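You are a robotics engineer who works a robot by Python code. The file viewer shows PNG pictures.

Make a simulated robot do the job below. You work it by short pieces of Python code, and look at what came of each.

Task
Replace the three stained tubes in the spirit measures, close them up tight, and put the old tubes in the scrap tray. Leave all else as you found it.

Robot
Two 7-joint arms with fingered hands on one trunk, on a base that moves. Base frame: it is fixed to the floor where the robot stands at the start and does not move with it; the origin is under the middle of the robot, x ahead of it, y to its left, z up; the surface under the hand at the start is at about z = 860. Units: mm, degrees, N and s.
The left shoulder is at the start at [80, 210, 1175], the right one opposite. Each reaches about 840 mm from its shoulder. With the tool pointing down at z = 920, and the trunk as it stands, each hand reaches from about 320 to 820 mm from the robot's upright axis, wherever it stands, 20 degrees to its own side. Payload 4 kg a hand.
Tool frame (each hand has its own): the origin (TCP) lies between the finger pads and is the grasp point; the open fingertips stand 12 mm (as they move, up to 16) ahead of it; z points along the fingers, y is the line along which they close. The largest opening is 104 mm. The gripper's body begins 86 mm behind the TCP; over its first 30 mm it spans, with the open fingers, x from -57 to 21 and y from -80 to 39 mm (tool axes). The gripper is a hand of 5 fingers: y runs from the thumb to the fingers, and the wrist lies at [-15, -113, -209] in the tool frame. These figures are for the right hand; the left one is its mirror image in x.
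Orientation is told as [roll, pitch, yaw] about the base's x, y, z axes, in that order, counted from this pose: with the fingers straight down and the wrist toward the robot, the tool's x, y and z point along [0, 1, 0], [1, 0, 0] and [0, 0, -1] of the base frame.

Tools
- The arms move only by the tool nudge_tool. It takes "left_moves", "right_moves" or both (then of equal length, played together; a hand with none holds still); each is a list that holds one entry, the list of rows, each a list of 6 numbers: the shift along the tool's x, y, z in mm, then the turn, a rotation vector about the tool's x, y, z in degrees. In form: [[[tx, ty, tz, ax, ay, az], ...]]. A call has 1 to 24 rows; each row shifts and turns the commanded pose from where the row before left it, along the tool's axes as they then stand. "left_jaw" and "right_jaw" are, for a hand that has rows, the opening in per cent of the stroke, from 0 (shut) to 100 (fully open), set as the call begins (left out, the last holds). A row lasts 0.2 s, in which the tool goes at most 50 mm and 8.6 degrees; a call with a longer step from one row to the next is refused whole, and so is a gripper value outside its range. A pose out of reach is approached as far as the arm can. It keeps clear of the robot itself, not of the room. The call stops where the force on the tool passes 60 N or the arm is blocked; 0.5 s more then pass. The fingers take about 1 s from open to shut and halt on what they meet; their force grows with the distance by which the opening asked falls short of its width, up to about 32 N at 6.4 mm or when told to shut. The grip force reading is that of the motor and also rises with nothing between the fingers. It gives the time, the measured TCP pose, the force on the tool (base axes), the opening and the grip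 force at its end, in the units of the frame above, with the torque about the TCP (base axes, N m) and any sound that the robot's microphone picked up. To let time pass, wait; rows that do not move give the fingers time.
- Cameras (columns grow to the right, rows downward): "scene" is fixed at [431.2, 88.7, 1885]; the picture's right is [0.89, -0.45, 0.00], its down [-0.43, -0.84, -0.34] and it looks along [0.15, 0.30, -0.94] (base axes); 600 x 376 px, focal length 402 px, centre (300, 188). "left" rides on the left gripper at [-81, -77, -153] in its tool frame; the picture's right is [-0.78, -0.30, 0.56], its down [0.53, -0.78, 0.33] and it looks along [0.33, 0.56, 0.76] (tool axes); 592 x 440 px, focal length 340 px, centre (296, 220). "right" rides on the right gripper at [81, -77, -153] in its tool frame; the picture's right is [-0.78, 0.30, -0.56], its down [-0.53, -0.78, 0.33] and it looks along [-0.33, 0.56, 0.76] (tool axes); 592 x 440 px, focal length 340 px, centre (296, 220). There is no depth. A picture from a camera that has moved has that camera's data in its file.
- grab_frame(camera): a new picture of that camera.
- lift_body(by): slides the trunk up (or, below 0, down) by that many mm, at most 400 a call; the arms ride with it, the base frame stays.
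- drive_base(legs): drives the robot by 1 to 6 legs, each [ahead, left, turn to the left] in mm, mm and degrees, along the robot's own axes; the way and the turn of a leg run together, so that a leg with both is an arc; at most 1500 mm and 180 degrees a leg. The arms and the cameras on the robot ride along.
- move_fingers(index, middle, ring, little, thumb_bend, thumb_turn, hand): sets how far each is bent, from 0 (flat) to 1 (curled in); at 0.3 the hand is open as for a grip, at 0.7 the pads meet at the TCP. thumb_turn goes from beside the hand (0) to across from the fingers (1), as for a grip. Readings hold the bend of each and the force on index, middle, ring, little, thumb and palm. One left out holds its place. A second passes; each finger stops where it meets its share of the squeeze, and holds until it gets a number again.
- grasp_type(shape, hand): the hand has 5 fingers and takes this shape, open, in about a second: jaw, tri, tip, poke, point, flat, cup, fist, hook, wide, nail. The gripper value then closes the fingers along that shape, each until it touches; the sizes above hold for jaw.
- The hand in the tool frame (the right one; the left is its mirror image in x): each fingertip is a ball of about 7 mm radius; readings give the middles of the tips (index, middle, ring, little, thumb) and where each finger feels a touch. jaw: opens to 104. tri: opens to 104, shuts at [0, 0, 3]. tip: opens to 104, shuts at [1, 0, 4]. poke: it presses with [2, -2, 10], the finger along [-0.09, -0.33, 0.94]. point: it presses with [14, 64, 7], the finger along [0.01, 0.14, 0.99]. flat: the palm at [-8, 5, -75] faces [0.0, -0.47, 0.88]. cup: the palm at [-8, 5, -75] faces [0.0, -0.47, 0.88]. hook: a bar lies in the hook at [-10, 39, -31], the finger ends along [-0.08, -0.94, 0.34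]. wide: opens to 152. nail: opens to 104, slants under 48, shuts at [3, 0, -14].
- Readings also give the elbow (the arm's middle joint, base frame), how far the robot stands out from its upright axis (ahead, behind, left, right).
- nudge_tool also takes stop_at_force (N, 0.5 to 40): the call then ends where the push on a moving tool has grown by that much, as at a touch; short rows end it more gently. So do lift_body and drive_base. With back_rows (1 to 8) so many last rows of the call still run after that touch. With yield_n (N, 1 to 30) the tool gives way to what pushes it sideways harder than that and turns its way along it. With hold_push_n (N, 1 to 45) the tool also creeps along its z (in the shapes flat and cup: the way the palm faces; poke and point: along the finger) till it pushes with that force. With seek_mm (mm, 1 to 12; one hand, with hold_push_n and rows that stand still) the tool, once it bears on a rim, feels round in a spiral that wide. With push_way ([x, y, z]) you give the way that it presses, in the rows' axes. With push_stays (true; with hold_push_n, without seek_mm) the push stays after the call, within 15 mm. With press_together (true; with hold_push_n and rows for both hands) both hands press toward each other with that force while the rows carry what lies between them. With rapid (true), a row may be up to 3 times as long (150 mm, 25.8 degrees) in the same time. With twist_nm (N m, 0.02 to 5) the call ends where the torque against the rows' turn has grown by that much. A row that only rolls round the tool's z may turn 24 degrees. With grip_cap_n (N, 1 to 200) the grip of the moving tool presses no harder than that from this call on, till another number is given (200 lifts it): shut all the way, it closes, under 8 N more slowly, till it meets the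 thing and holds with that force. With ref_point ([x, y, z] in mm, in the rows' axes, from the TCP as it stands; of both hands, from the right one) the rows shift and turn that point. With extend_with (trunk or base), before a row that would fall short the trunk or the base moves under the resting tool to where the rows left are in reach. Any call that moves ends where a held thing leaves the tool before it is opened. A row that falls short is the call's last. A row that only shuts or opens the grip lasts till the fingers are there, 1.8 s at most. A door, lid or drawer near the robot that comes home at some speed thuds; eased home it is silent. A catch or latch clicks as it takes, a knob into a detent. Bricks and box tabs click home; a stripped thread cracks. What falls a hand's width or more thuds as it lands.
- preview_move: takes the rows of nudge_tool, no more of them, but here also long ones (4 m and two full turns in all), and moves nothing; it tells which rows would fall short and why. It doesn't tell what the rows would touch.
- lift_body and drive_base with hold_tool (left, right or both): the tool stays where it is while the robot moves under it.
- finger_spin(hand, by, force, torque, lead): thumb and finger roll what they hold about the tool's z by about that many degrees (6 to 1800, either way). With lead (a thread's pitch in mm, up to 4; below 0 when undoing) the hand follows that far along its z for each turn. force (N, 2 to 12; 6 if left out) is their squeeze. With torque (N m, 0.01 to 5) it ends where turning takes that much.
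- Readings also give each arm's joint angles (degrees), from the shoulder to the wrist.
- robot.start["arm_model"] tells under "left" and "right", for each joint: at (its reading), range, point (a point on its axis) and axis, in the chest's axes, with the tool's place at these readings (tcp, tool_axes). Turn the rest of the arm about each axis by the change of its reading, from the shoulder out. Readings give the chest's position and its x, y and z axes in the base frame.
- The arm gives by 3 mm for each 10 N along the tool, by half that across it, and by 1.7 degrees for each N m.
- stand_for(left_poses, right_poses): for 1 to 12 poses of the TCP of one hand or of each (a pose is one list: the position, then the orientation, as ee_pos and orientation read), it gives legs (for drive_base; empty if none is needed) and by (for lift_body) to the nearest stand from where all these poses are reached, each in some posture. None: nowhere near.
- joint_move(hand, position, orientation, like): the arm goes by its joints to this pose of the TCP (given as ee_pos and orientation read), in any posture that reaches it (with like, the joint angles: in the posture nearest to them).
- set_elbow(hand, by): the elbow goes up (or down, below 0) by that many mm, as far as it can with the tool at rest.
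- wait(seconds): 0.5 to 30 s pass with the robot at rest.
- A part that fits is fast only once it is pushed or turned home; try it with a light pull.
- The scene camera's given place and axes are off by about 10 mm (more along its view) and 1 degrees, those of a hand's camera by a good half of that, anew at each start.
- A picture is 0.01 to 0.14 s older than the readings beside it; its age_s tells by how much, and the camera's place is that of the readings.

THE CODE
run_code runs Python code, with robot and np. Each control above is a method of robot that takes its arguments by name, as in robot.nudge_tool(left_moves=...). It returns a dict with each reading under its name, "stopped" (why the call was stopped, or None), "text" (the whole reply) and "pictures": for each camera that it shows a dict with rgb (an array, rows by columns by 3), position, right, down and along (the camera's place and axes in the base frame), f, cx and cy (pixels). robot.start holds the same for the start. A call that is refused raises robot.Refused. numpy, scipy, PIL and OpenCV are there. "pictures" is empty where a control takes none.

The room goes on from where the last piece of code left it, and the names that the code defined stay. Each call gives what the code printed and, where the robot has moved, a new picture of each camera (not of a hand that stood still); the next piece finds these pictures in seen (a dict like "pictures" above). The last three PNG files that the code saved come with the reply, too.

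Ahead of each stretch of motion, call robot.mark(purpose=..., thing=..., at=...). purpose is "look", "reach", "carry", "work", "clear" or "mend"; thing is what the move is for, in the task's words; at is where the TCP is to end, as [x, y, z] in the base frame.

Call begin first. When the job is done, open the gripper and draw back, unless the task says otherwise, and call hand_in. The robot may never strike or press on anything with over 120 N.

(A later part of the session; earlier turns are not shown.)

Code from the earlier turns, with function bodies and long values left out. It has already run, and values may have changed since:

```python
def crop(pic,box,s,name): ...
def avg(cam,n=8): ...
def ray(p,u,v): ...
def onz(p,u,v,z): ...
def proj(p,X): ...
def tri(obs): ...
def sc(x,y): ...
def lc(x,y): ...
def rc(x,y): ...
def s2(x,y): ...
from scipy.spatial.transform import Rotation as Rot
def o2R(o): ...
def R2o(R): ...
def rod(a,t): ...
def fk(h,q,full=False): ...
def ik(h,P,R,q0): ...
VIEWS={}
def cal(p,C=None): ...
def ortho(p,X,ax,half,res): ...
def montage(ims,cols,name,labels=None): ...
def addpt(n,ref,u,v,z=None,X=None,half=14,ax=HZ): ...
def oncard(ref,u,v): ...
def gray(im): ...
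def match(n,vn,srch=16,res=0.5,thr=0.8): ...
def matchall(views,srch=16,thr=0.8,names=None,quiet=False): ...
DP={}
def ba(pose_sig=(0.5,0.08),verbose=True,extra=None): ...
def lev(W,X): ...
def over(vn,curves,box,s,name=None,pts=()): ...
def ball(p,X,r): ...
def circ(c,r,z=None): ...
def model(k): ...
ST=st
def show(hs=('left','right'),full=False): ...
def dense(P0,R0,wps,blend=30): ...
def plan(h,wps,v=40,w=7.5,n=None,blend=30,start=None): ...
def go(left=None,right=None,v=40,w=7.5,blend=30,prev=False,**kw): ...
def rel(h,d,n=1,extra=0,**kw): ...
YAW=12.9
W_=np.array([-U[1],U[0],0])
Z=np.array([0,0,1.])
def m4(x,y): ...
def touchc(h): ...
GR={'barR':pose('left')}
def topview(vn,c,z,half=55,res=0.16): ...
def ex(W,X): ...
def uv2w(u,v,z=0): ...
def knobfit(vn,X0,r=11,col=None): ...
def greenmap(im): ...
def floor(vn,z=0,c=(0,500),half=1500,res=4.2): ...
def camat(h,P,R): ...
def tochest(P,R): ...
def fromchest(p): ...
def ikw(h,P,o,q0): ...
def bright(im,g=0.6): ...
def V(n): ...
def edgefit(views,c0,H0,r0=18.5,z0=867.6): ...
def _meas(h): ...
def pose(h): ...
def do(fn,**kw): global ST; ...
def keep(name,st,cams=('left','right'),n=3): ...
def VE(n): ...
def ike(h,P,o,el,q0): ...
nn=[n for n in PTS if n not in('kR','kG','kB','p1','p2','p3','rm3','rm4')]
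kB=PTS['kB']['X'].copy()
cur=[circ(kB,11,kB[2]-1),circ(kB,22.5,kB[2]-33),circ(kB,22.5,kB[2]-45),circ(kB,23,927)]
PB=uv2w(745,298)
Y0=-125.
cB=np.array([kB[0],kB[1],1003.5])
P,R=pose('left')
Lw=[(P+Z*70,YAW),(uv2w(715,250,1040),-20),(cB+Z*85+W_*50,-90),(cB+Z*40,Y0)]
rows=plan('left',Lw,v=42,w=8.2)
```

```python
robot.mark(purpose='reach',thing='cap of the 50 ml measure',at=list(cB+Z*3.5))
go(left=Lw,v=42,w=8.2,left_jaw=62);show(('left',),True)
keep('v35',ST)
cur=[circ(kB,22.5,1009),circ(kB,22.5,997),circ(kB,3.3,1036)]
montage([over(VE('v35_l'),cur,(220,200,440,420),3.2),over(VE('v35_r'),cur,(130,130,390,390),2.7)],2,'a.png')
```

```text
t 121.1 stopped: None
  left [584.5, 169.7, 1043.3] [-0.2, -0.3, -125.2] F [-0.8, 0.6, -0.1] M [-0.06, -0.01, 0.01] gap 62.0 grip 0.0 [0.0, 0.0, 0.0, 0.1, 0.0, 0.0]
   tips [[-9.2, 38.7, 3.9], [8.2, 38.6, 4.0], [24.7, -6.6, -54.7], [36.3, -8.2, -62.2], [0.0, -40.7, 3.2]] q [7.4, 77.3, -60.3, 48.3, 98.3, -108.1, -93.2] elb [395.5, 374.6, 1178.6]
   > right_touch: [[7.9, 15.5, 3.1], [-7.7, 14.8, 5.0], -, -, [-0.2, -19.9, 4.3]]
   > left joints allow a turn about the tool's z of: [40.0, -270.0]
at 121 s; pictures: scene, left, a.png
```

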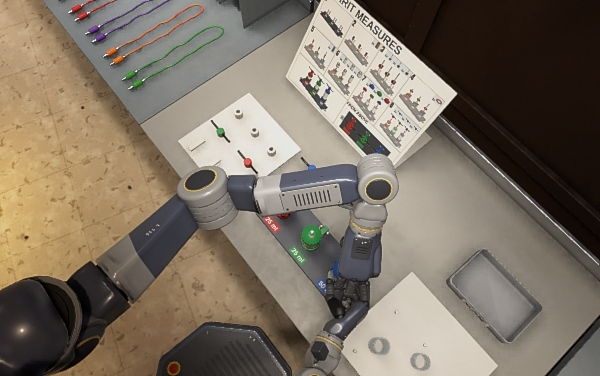

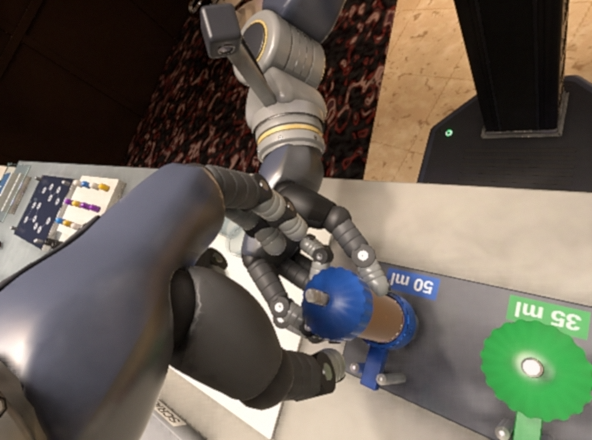

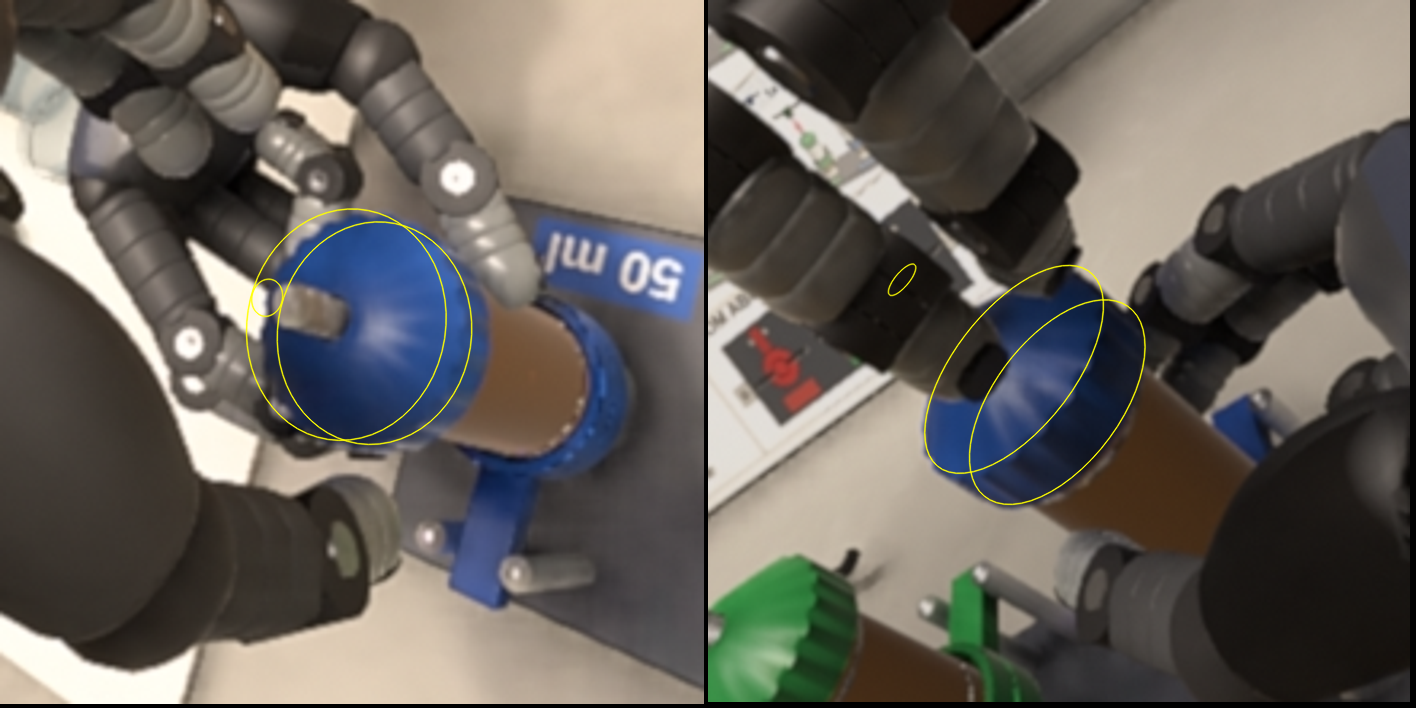

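```python
for v in ('v35_l','v34_l','v33_r'): VIEWS[v]=OLD[v]
matchall(['v35_l','v34_l','v33_r'],srch=9,names=nn,thr=0.85)
ba(extra=ex,pose_sig=(0.7,0.12))
print({k:v.round(1).tolist() for k,v in DP.items() if k in('v35_l','v34_l','v33_r')})
print(OLD['v35_l']['P'],OLD['v35_l']['Pe'],R2o(OLD['v35_l']['R']),R2o(OLD['v35_l']['Re']))
sp=tri([(V('v35_l'),220+287/3.2,200+304/3.2),(V('v33_r'),130+(912-708)/2.7,130+290/2.7)]);print(sp)
montage([over(V('v35_l'),cur,(260,240,440,420),3.9),over(V('v33_r'),cur,(180,200,330,350),4.68)],2,'a.png')
```

```text
lab25 
lab35  v35_l:0.94
lab50  v35_l:0.92 v33_r:0.90
tabL 
tabR 
rm1 
rm2 
lm2 
lm3 
cR  v34_l:0.96 v33_r:0.95
cG  v34_l:0.92 v33_r:0.94
cB 
c7 
c1  v33_r:1.00
cS 
c7b  v33_r:0.98
lab25a 
lab25b 
lab35a  v35_l:0.95
lab35b  v35_l:0.95
lab50a  v35_l:0.92
lab50b  v35_l:0.93 v33_r:0.96
left [-2.64 -5.28 -0.93 -0.03 -0.16  0.18] [0.48 0.48 0.52 0.07 0.07 0.06]
right [ 3.66 -7.03 -3.49  0.18  0.04  0.59] [0.66 0.64 0.73 0.09 0.09 0.08]
scene [ 1.21  2.95 14.73  1.01  0.34 -0.36] [2.73 2.66 1.33 0.15 0.15 0.08]
rms 0.12 []
lab25 [499.9 366.3 872.5] [0.4 0.4 0.6]
lab35 [523.1 264.1 872.5] [0.4 0.4 0.6]
lab50 [546.2 161.7 872.5] [0.4 0.4 0.6]
tabL [525.  436.  865.7] [0.5 0.4 0.8]
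tabR [599.3 111.2 865.7] [0.5 0.4 0.8]
rm1 [758.5 102.2 867.9] [0.7 0.5 0.7]
rm2 [507.5  45.  867.7] [0.6 0.5 0.7]
lm2 [663.9 522.1 867.9] [0.6 0.5 0.6]
lm3 [420.1 465.9 867.7] [0.5 0.5 0.8]
kR [ 538.3  375.  1004.8] [0.5 0.4 0.7]
kG [ 562.2  272.9 1018.7] [0.7 0.4 1. ]
kB [ 585.4  170.5 1042.3] [0.5 0.4 0.7]
cR [807.6 513.7 903.1] [0.8 0.6 0.8]
cG [819.3 460.3 903.8] [0.8 0.6 0.8]
cB [831.2 407.2 904.3] [0.8 0.5 0.8]
c7 [ 874.   511.1 1015.6] [1.5 0.8 1.1]
c1 [ 850.1  726.4 1059.3] [1.1 1.1 0.8]
cS [ 877.7  754.  1114.4] [3.5 2.8 1.4]
c7b [844.3 517.1 968.5] [0.9 0.7 0.7]
lab25a [496.5 380.  872.4] [0.4 0.4 0.7]
lab25b [502.2 354.7 872.5] [0.4 0.4 0.7]
lab35a [520.  277.8 872.4] [0.4 0.4 0.7]
lab35b [525.7 252.4 872.4] [0.4 0.4 0.7]
lab50a [542.9 175.1 872.5] [0.4 0.4 0.7]
lab50b [548.5 149.8 872.7] [0.5 0.4 0.7]
p1 [673.6  38.5 867. ] [0.8 0.5 1.4]
p2 [694.5 -54.6 867.6] [1.2 0.6 2. ]
p3 [ 714.1 -146.9  869.8] [1.8 1.1 3. ]
{'v35_l': [-0.6, -0.0, 0.5, -0.0, -0.1, -0.0], 'v34_l': [-0.6, -0.3, -0.2, 0.0, -0.1, -0.0], 'v33_r': [0.3, 0.5, -0.3, -0.1, 0.1, -0.0]}
[ 584.5  169.7 1043.3] [ 585.01013363  169.90099828 1043.43      ] [  -0.2   -0.3 -125.2] [-7.01188558e-02 -1.04920546e-01 -1.25070119e+02]
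(array([ 584.9,  171.1, 1032.9]), [0.6, 0.6])
at 121 s; pictures: a.png
```

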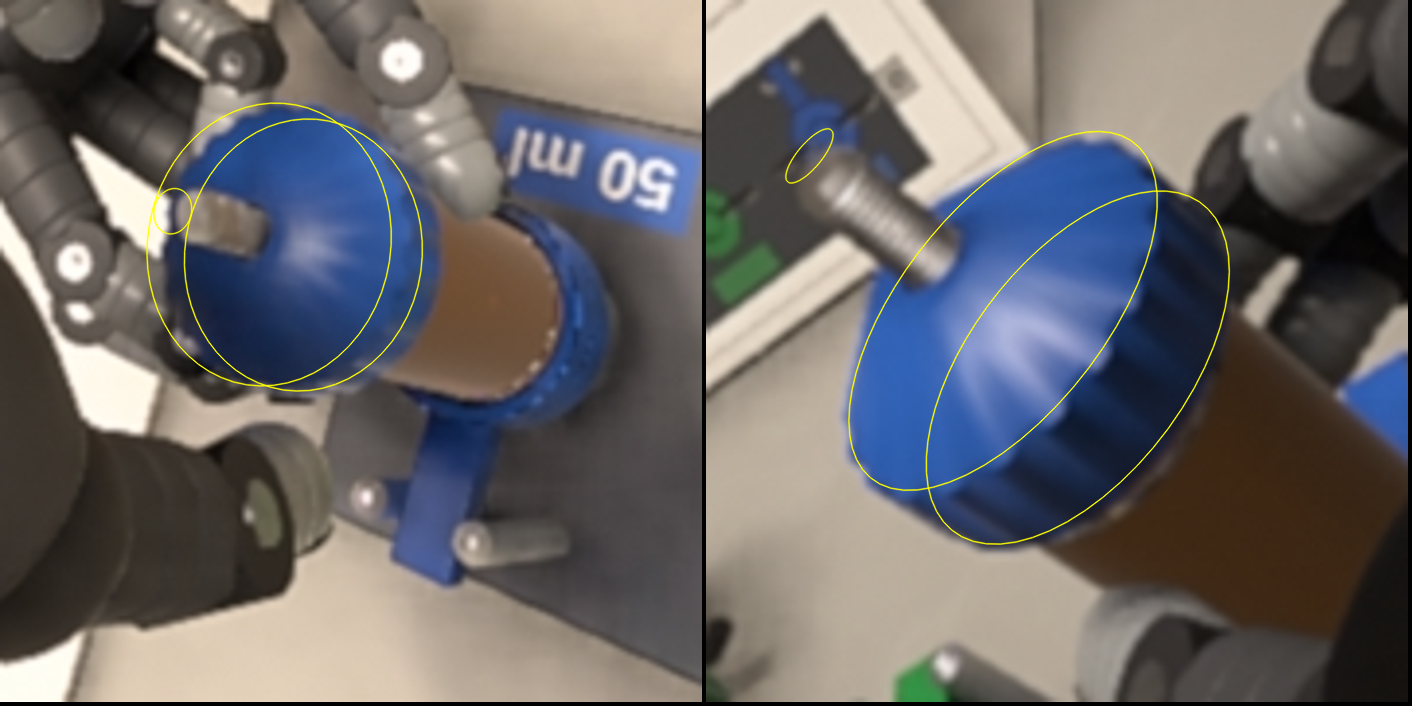

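```python
cB=np.array([585.0,171.3,1005.8])
go(left=[(cB,Y0)],v=16);show(('left',))
do('nudge_tool',left_moves=[[[0]*6]*2],left_jaw=0,grip_cap_n=24);show(full=True);print(touchc('left'))
keep('v36',ST)
robot.mark(purpose='work',thing='cap of the 50 ml measure',at=list(cB))
do('nudge_tool',left_moves=[[[0,0,0,0,0,-6]]*5],twist_nm=0.8);show(full=True)
keep('v37',ST)
montage([over(V(v),[],b,s) for v,b,s in (('v36_l',(240,220,420,400),3.9),('v37_l',(240,220,420,400),3.9),('v36_r',(180,200,330,350),4.68),('v37_r',(180,200,330,350),4.68))],2,'a.png')
```

```text
t 122.3 stopped: None
  left [584.7, 171.1, 1005.8] [-0.1, -0.2, -125.0] F [0.7, -0.4, -0.2] M [-0.02, -0.03, 0.02] gap 62.0 grip 0.1 [0.0, 0.0, 0.0, 0.0, 0.0, 0.0]
   > right_touch: [[7.6, 14.8, 2.9], [-8.3, 14.6, 5.1], -, -, [0.1, -20.9, 4.3]]
   > left joints allow a turn about the tool's z of: [70.0, -260.0]
t 124.2 stopped: None
  left [584.6, 171.0, 1005.9] [-0.2, -0.2, -125.0] F [-0.2, 0.0, 0.2] M [0.0, 0.06, -0.03] gap 34.0 grip 24.4 [12.2, 10.2, 0.1, 0.1, 22.8, 0.0]
   tips [[-8.2, 26.1, 3.6], [9.3, 24.8, 4.4], [24.5, -7.0, -60.8], [35.7, -7.3, -67.2], [0.3, -25.9, 2.7]] q [7.9, 73.9, -62.7, 47.7, 96.8, -104.9, -96.2] elb [391.8, 375.6, 1166.1]
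  right [585.2, 166.6, 972.5] [75.0, 0.0, -17.2] F [0.0, -0.3, -0.2] M [-0.03, 0.05, 0.01] gap 25.9 grip 17.6 [9.0, 8.2, 0.2, 0.0, 16.3, 0.0]
   tips [[8.8, 18.3, 3.7], [-8.5, 20.2, 3.8], [-24.9, -5.2, -65.8], [-37.4, -6.1, -71.1], [-0.2, -25.4, 3.1]] q [-93.9, 53.7, 122.1, 102.1, 44.2, -47.0, -21.7] elb [133.7, 84.4, 1087.1]
   > left_mean force: [-0.08, -0.16, 0.15]
   > left_touch: [[-8.0, 22.2, 3.0], [8.1, 21.0, 4.2], -, -, [0.5, -21.3, 3.4]]
   > right_mean force: [-0.15, -0.09, 0.45]
   > right_touch: [[8.0, 14.8, 3.1], [-8.0, 16.4, 5.5], -, -, [0.0, -20.8, 4.0]]
   > left joints allow a turn about the tool's z of: [70.0, -260.0]
(array([-1.3,  0.5]), 26.5, array([ 583.5,  171.5, 1005.8]))
t 125.8 stopped: None
  left [585.0, 170.9, 1006.1] [0.1, 0.0, -94.9] F [1.3, -0.5, 0.4] M [-0.1, -0.01, -0.03] gap 33.5 grip 23.6 [13.5, 10.9, 0.0, 0.1, 22.6, 0.0]
   tips [[-9.8, 25.9, 3.7], [10.2, 23.7, 4.2], [24.4, -4.9, -65.9], [36.9, -4.6, -69.9], [-3.8, -27.4, 2.6]] q [19.0, 67.5, -61.8, 66.6, 91.5, -89.8, -65.6] elb [352.4, 419.4, 1135.1]
  right [585.0, 166.8, 972.5] [75.0, -0.1, -17.1] F [-1.3, -0.9, -0.8] M [-0.05, -0.03, 0.0] gap 25.9 grip 18.2 [8.7, 9.2, 0.0, 0.0, 17.0, 0.0]
   tips [[7.8, 19.9, 4.5], [-8.5, 20.2, 3.8], [-24.9, -5.2, -65.8], [-37.4, -6.1, -71.1], [-0.5, -24.4, 2.8]] q [-94.0, 53.8, 122.1, 102.3, 44.1, -47.1, -21.6] elb [136.3, 84.4, 1088.5]
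   > left_touch: [[-8.2, 21.7, 3.4], [7.7, 19.6, 4.1], -, -, [-4.1, -21.7, 2.7]]
   > right_touch: [[7.8, 16.4, 3.0], [-7.8, 16.3, 6.2], -, -, [0.9, -19.7, 3.8]]
   > left joints allow a turn about the tool's z of: [100.0, -230.0]
at 126 s; pictures: scene, left, a.png
```

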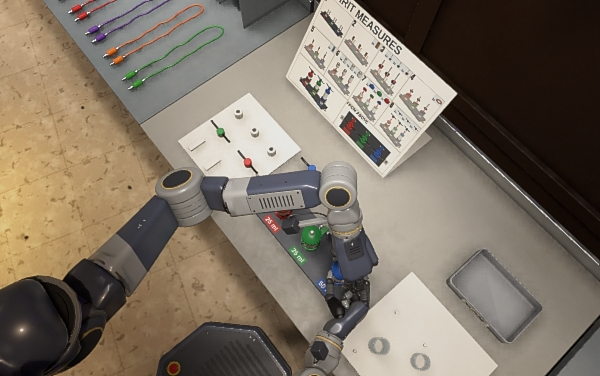

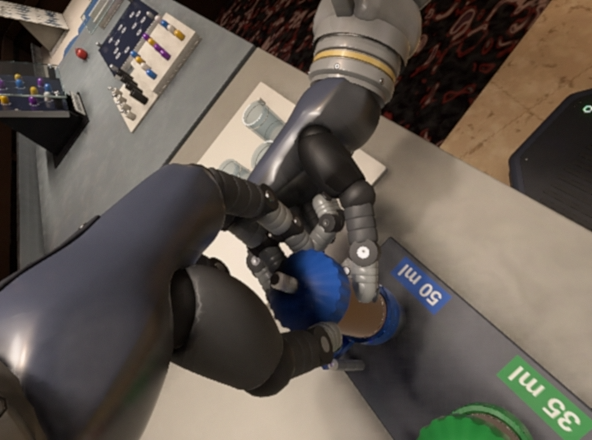

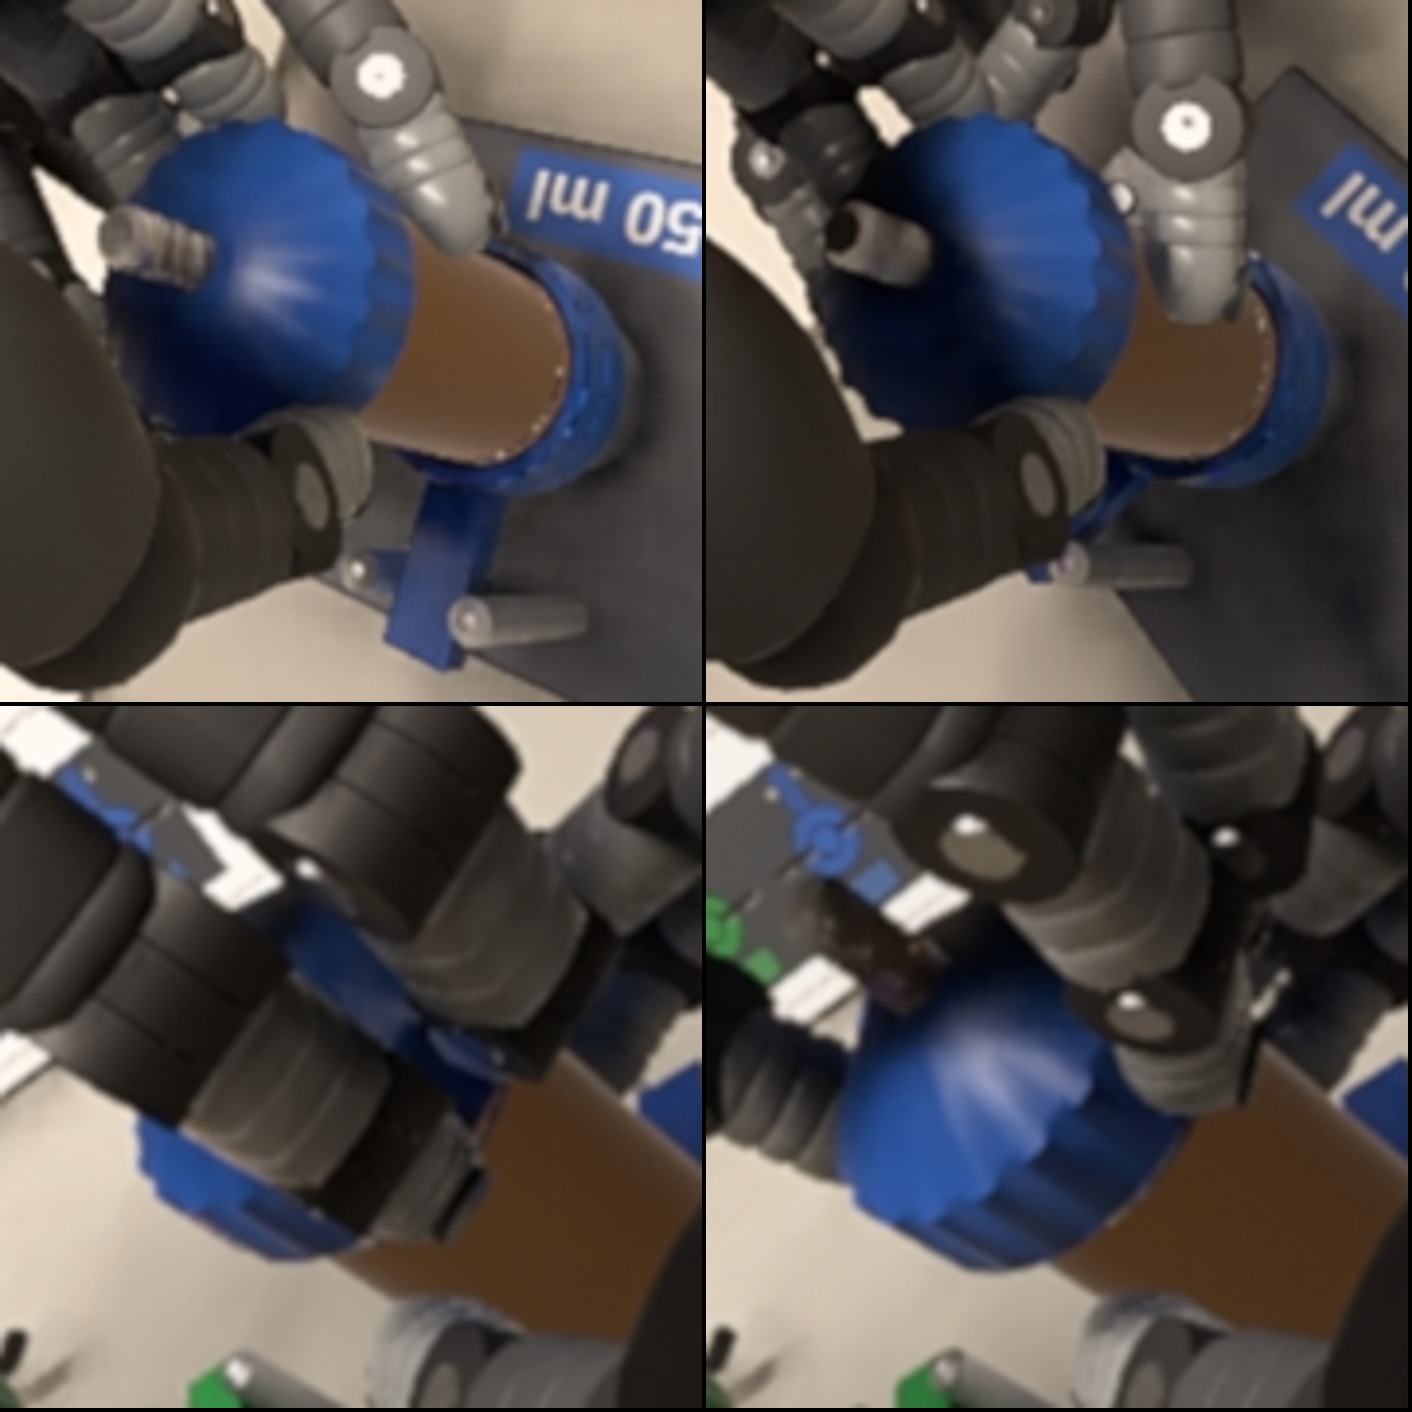

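```python
def spin(h,deg,dz=0,step=18,**kw):
    n=int(np.ceil(abs(deg)/step))+1;w=np.ones(n)
    if n>3: w[0]=.55;w[-1]=.45
    w/=w.sum()
    return do('nudge_tool',**{h+'_moves':[[[0,0,float(-dz*a),0,0,float(-deg*a)] for a in w]]},**kw)
spin('left',135,dz=0.4,step=16,grip_cap_n=12,twist_nm=0.5);show(full=True);print(touchc('left'))
keep('v38',ST)
montage([over(V(v),[],b,s) for v,b,s in (('v38_l',(240,220,420,400),3.9),('v38_r',(180,200,330,350),4.68))],2,'a.png')
```

```text
t 128.2 stopped: None
  left [583.8, 171.1, 1006.5] [0.1, -0.1, 40.0] F [-0.2, 0.3, 1.5] M [0.04, -0.08, -0.01] gap 36.1 grip 12.0 [7.4, 6.0, 0.1, 0.0, 11.8, 0.1]
   tips [[-8.7, 25.2, 3.1], [9.3, 24.9, 4.1], [24.4, -4.9, -65.9], [36.9, -4.6, -69.9], [0.4, -27.4, 3.0]] q [5.4, 59.7, -65.9, 91.7, 17.4, -113.6, 84.7] elb [368.3, 356.9, 1098.5]
  right [586.1, 165.9, 972.4] [75.0, 0.0, -17.2] F [-0.6, -0.9, -1.1] M [-0.04, 0.02, 0.02] gap 25.9 grip 18.1 [9.1, 8.8, 0.0, 0.0, 16.7, 0.0]
   tips [[7.9, 19.9, 4.7], [-8.5, 20.2, 3.8], [-24.9, -5.2, -65.8], [-37.4, -6.1, -71.1], [-0.5, -24.4, 2.8]] q [-93.8, 53.8, 122.0, 102.3, 43.9, -47.1, -21.5] elb [136.3, 84.4, 1088.5]
   > left_touch: [[-7.2, 21.3, 3.6], [7.1, 19.5, 3.5], -, -, [-1.3, -22.4, 3.1]]
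   > right_touch: [[8.0, 15.7, 3.1], [-8.0, 16.8, 5.7], -, -, [0.4, -20.6, 3.9]]
   > left joints allow a turn about the tool's z of: [230.0, -100.0]
(array([-0.1, -0.4]), 27.0, array([ 584.6,  170.8, 1006.2]))
at 128 s; pictures: scene, left, a.png
```

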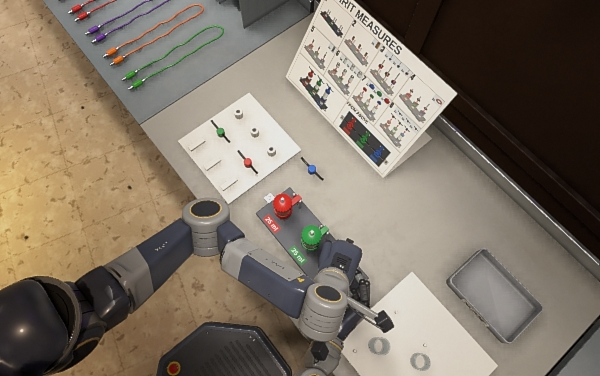

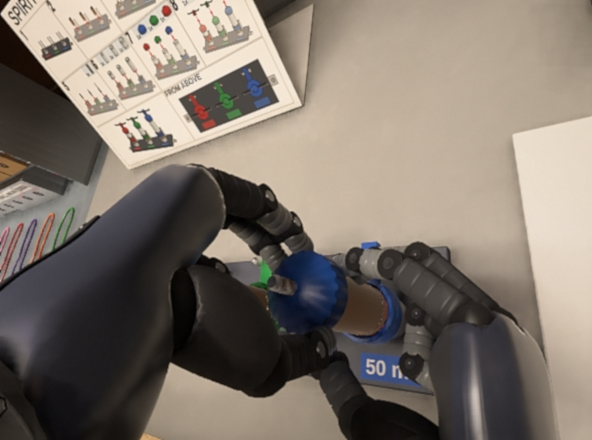

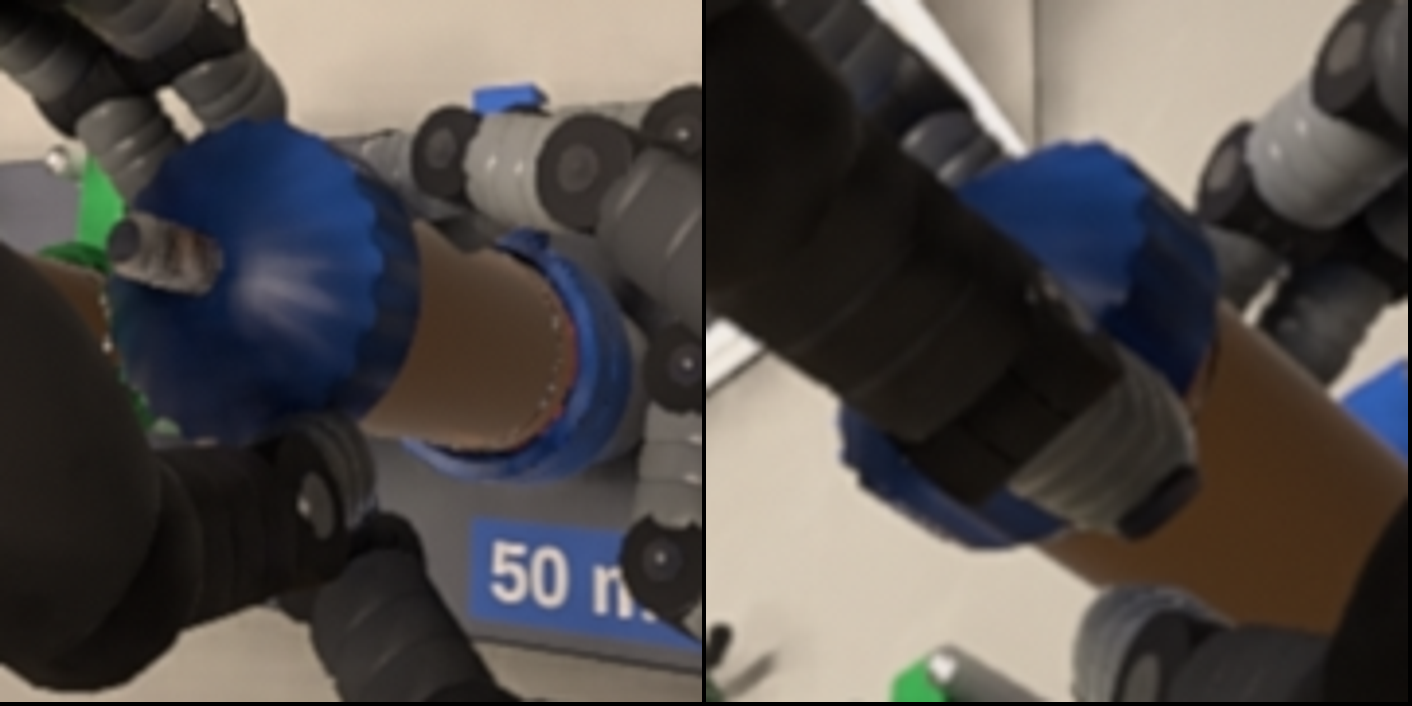

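```python
def spinrows(deg,dz=0,step=18):
    n=int(np.ceil(abs(deg)/step))+1;w=np.ones(n)
    if n>3: w[0]=.55;w[-1]=.45
    w/=w.sum();return [[0,0,float(-dz*a),0,0,float(-deg*a)] for a in w]
def spinto(h,c,yaw,step=20,pre=0,**kw):
    # turn about the vertical to this yaw, ending with the TCP at c and level
    P,R=pose(h);y0=R2o(R)[2];deg=yaw-y0
    n=int(np.ceil(abs(deg)/step))+1;w=np.ones(n)
    if n>3: w[0]=.55;w[-1]=.45
    w/=w.sum();rows=[[0]*6]*pre
    dP=np.array(c)-P
    for a in w:
        s=R.T@(dP*a);rows.append([float(s[0]),float(s[1]),float(s[2]),0,0,float(-deg*a)]);R=R@Rot.from_rotvec([0,0,np.radians(-deg*a)]).as_matrix()
    return do('nudge_tool',**{h+'_moves':[rows]},**kw)
def brief(h='left'):
    print(ST['time'],h,ST[h+'_ee_pos'],ST[h+'_orientation'],'F',ST[h+'_ft_force'],'M',ST[h+'_moment'],'gap',ST[h+'_finger_gap'],'g',ST[h+'_finger_force'],'tc',touchc(h)[0],'|',ST['stopped'] and ST['stopped'][:75],[l for l in ST['text'].split('\n') if l.startswith('heard') or 'reach' in l or 'hand ' in l[:12] or 'tool went' in l])
TURN={'B':165}
spinto('left',cB+Z*0.8,Y0,step=22,pre=1,left_jaw=54);brief()
keep('v39',ST)
spinto('left',cB+Z*1.5,45,step=20,pre=1,left_jaw=0,grip_cap_n=12,twist_nm=0.5);brief();TURN['B']+=170
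keep('v40',ST)
rel('left',[0,0,3],n=3,stop_at_force=3);brief();brief('right')
keep('v41',ST)
montage([over(V(v),[],b,s) for v,b,s in (('v39_l',(240,220,420,400),3.9),('v41_l',(240,220,420,400),3.9),('v39_r',(180,200,330,350),4.68),('v41_r',(180,200,330,350),4.68))],2,'a.png')
```

```text
131.6 left [584.3, 171.1, 1006.5] [-0.1, -0.1, -125.2] F [-0.7, -0.4, 0.5] M [0.03, -0.03, -0.05] gap 56.1 g 0.0 tc [-2.2  0.2] | None []
135.0 left [584.4, 172.2, 1007.4] [-0.2, 0.1, 45.1] F [0.5, 0.0, 0.1] M [-0.01, 0.01, 0.0] gap 37.1 g 11.9 tc [ 0.4 -1. ] | None []
136.3 left [584.6, 172.2, 1007.7] [-0.2, -0.1, 44.9] F [1.2, 0.1, -2.3] M [0.01, -0.01, 0.04] gap 37.2 g 12.2 tc [ 0.7 -1.1] | stopped in row 3 (left hand): the force on the tool changed by as much as w []
136.3 right [586.1, 166.1, 972.7] [75.1, 0.0, -17.2] F [-0.5, 0.1, 0.9] M [-0.05, -0.01, 0.01] gap 26.3 g 18.0 tc [ 0.3 -1.1] | stopped in row 3 (left hand): the force on the tool changed by as much as w []
at 136 s; pictures: scene, left, a.png
```

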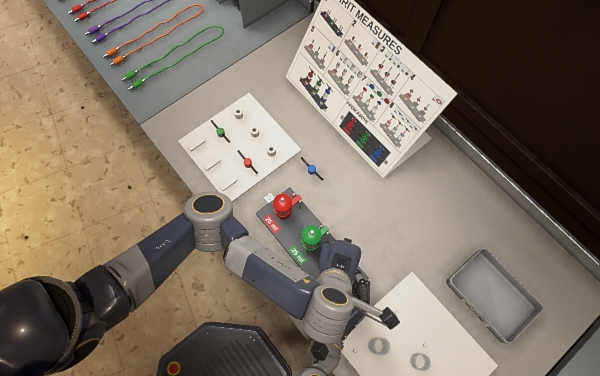

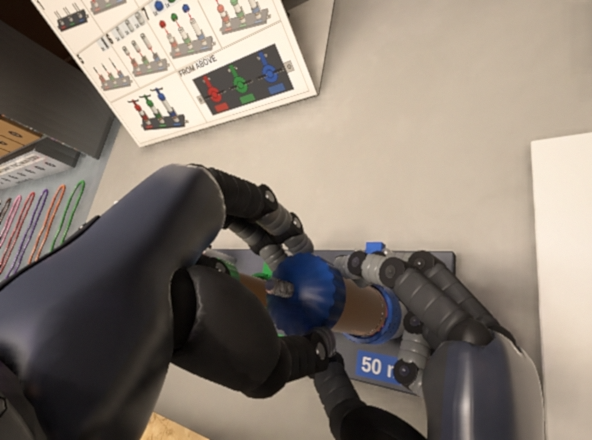

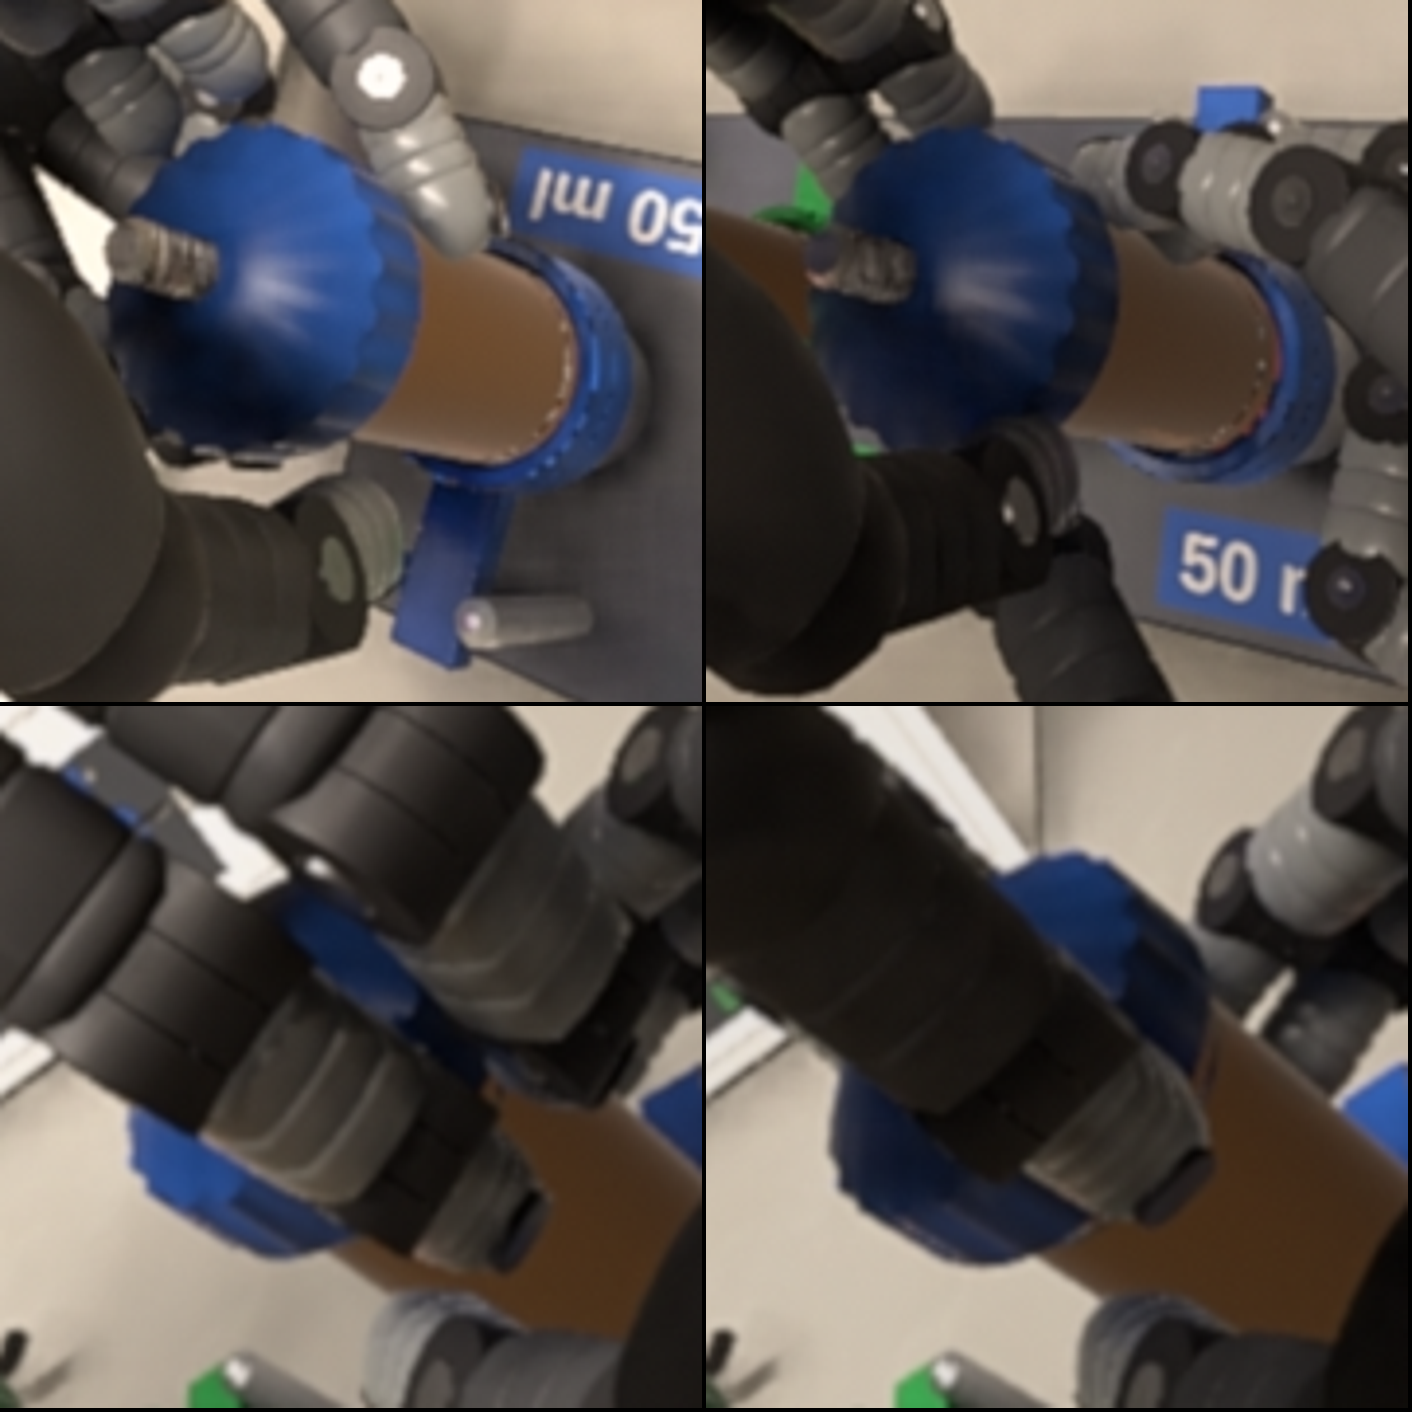

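```python
def stroke_out(h,c,y0,y1,rise,pull):
    spinto(h,c,y0,step=22,pre=1,**{h+'_jaw':54})
    spinto(h,c+Z*(rise+pull),y1,step=20,pre=1,grip_cap_n=12,twist_nm=0.5,**{h+'_jaw':0});brief(h)
for k in range(2):
    c=cB+Z*(TURN['B']/360*1.4)
    stroke_out('left',c,Y0,45,0.7,2.2);TURN['B']+=170
    print(TURN,ST['right_ft_force'])
    if ST['stopped'] or ST['left_ft_force'][2]>-1.5: break
keep('v42',ST)
montage([over(V(v),[],b,s) for v,b,s in (('v41_l',(240,220,420,400),3.9),('v42_l',(240,220,420,400),3.9),('v41_r',(180,200,330,350),4.68),('v42_r',(180,200,330,350),4.68))],2,'a.png')
```

```text
143.1 left [585.0, 170.9, 1010.1] [-0.2, -0.1, 45.0] F [-0.4, 1.2, -0.2] M [0.02, -0.07, -0.04] gap 37.0 g 12.2 tc [-1.2 -0.6] | None []
{'B': 505} [0.6, -2.4, 0.8]
at 143 s; pictures: scene, a.png
```

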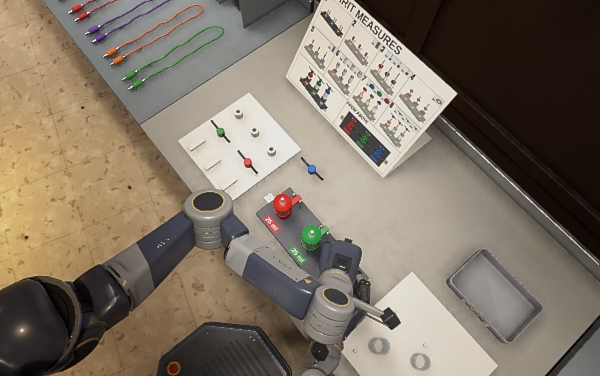

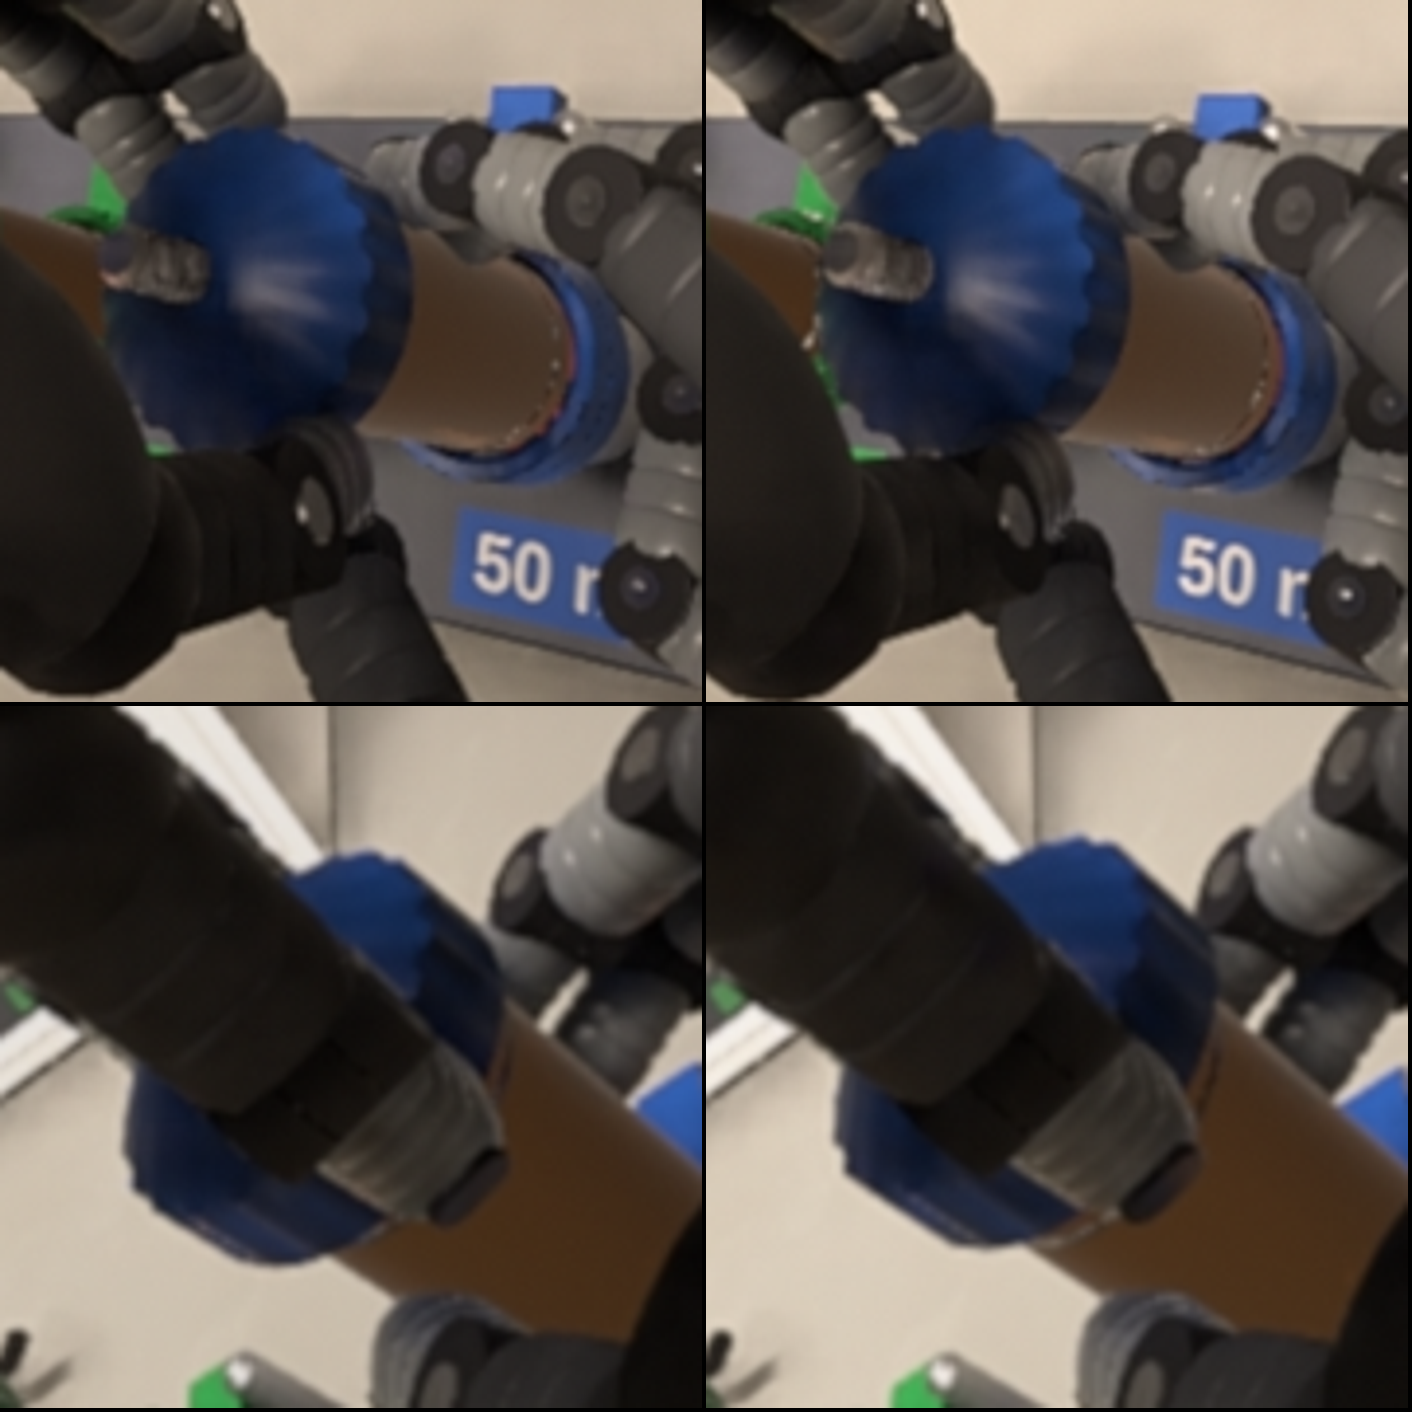

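```python
rel('left',[0,0,6],n=4,stop_at_force=3);brief();brief('right')
keep('v43',ST)
montage([over(V(v),[],b,s) for v,b,s in (('v43_l',(240,220,420,400),3.9),('v43_r',(180,200,330,350),4.68))],2,'a.png')
```

```text
144.3 left [584.6, 170.8, 1009.5] [0.0, 0.1, 45.0] F [0.3, 1.2, -0.5] M [0.04, -0.01, -0.03] gap 36.7 g 12.3 tc [-1.2 -1.1] | stopped in row 3 (left hand): the force on the tool changed by as much as w []
144.3 right [584.6, 165.4, 974.2] [75.0, 0.0, -17.2] F [1.5, -2.2, -0.1] M [-0.02, 0.02, 0.01] gap 26.4 g 17.9 tc [ 0.3 -1.1] | stopped in row 3 (left hand): the force on the tool changed by as much as w []
at 144 s; pictures: scene, a.png
```

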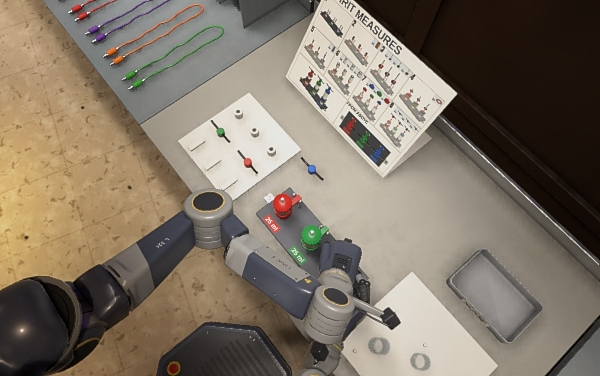

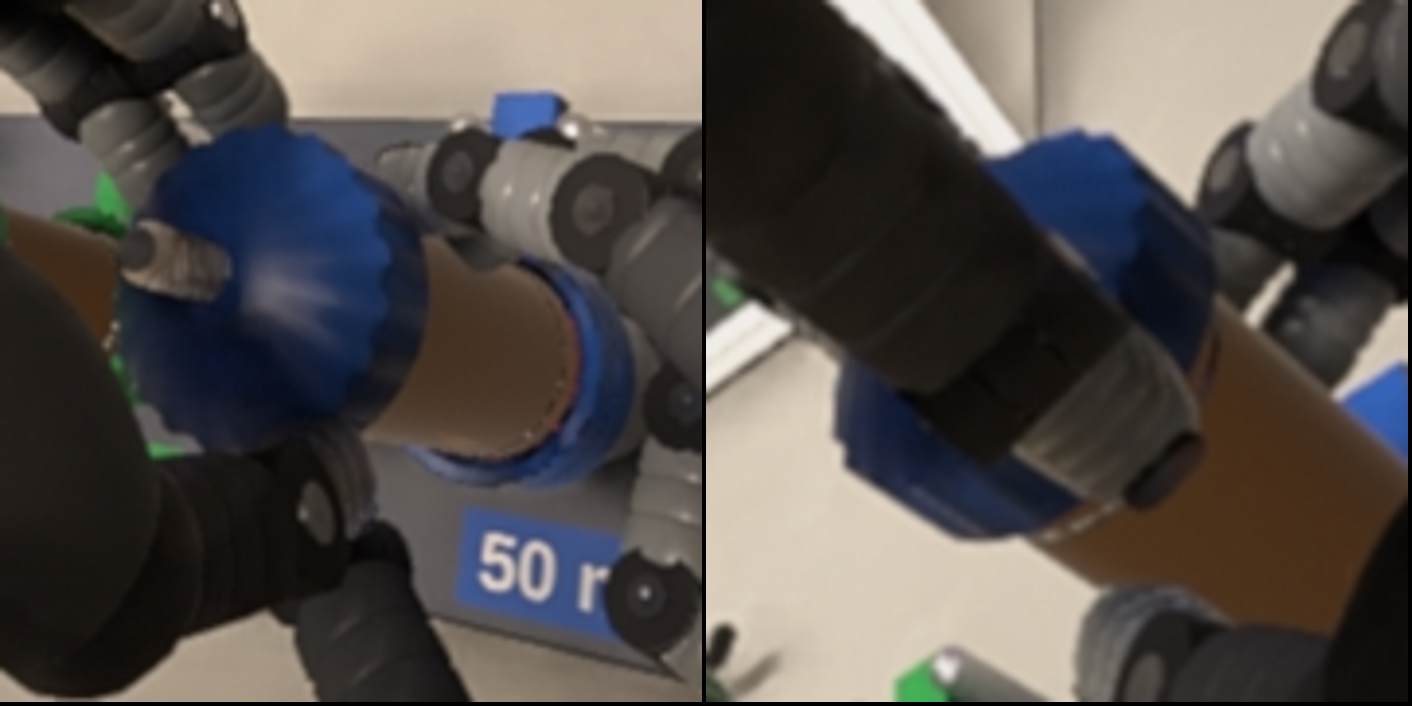

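```python
ims=[bright(over(V(v),[],(255,255,355,325),7),0.6) for v in ('v36_l','v39_l','v38_l','v40_l','v41_l','v43_l')]
montage(ims,2,'a.png',labels=['v36 0deg','v39 165','v38 165','v40 335','v41 335','v43 505'])
```

```text
at 144 s; pictures: a.png
```

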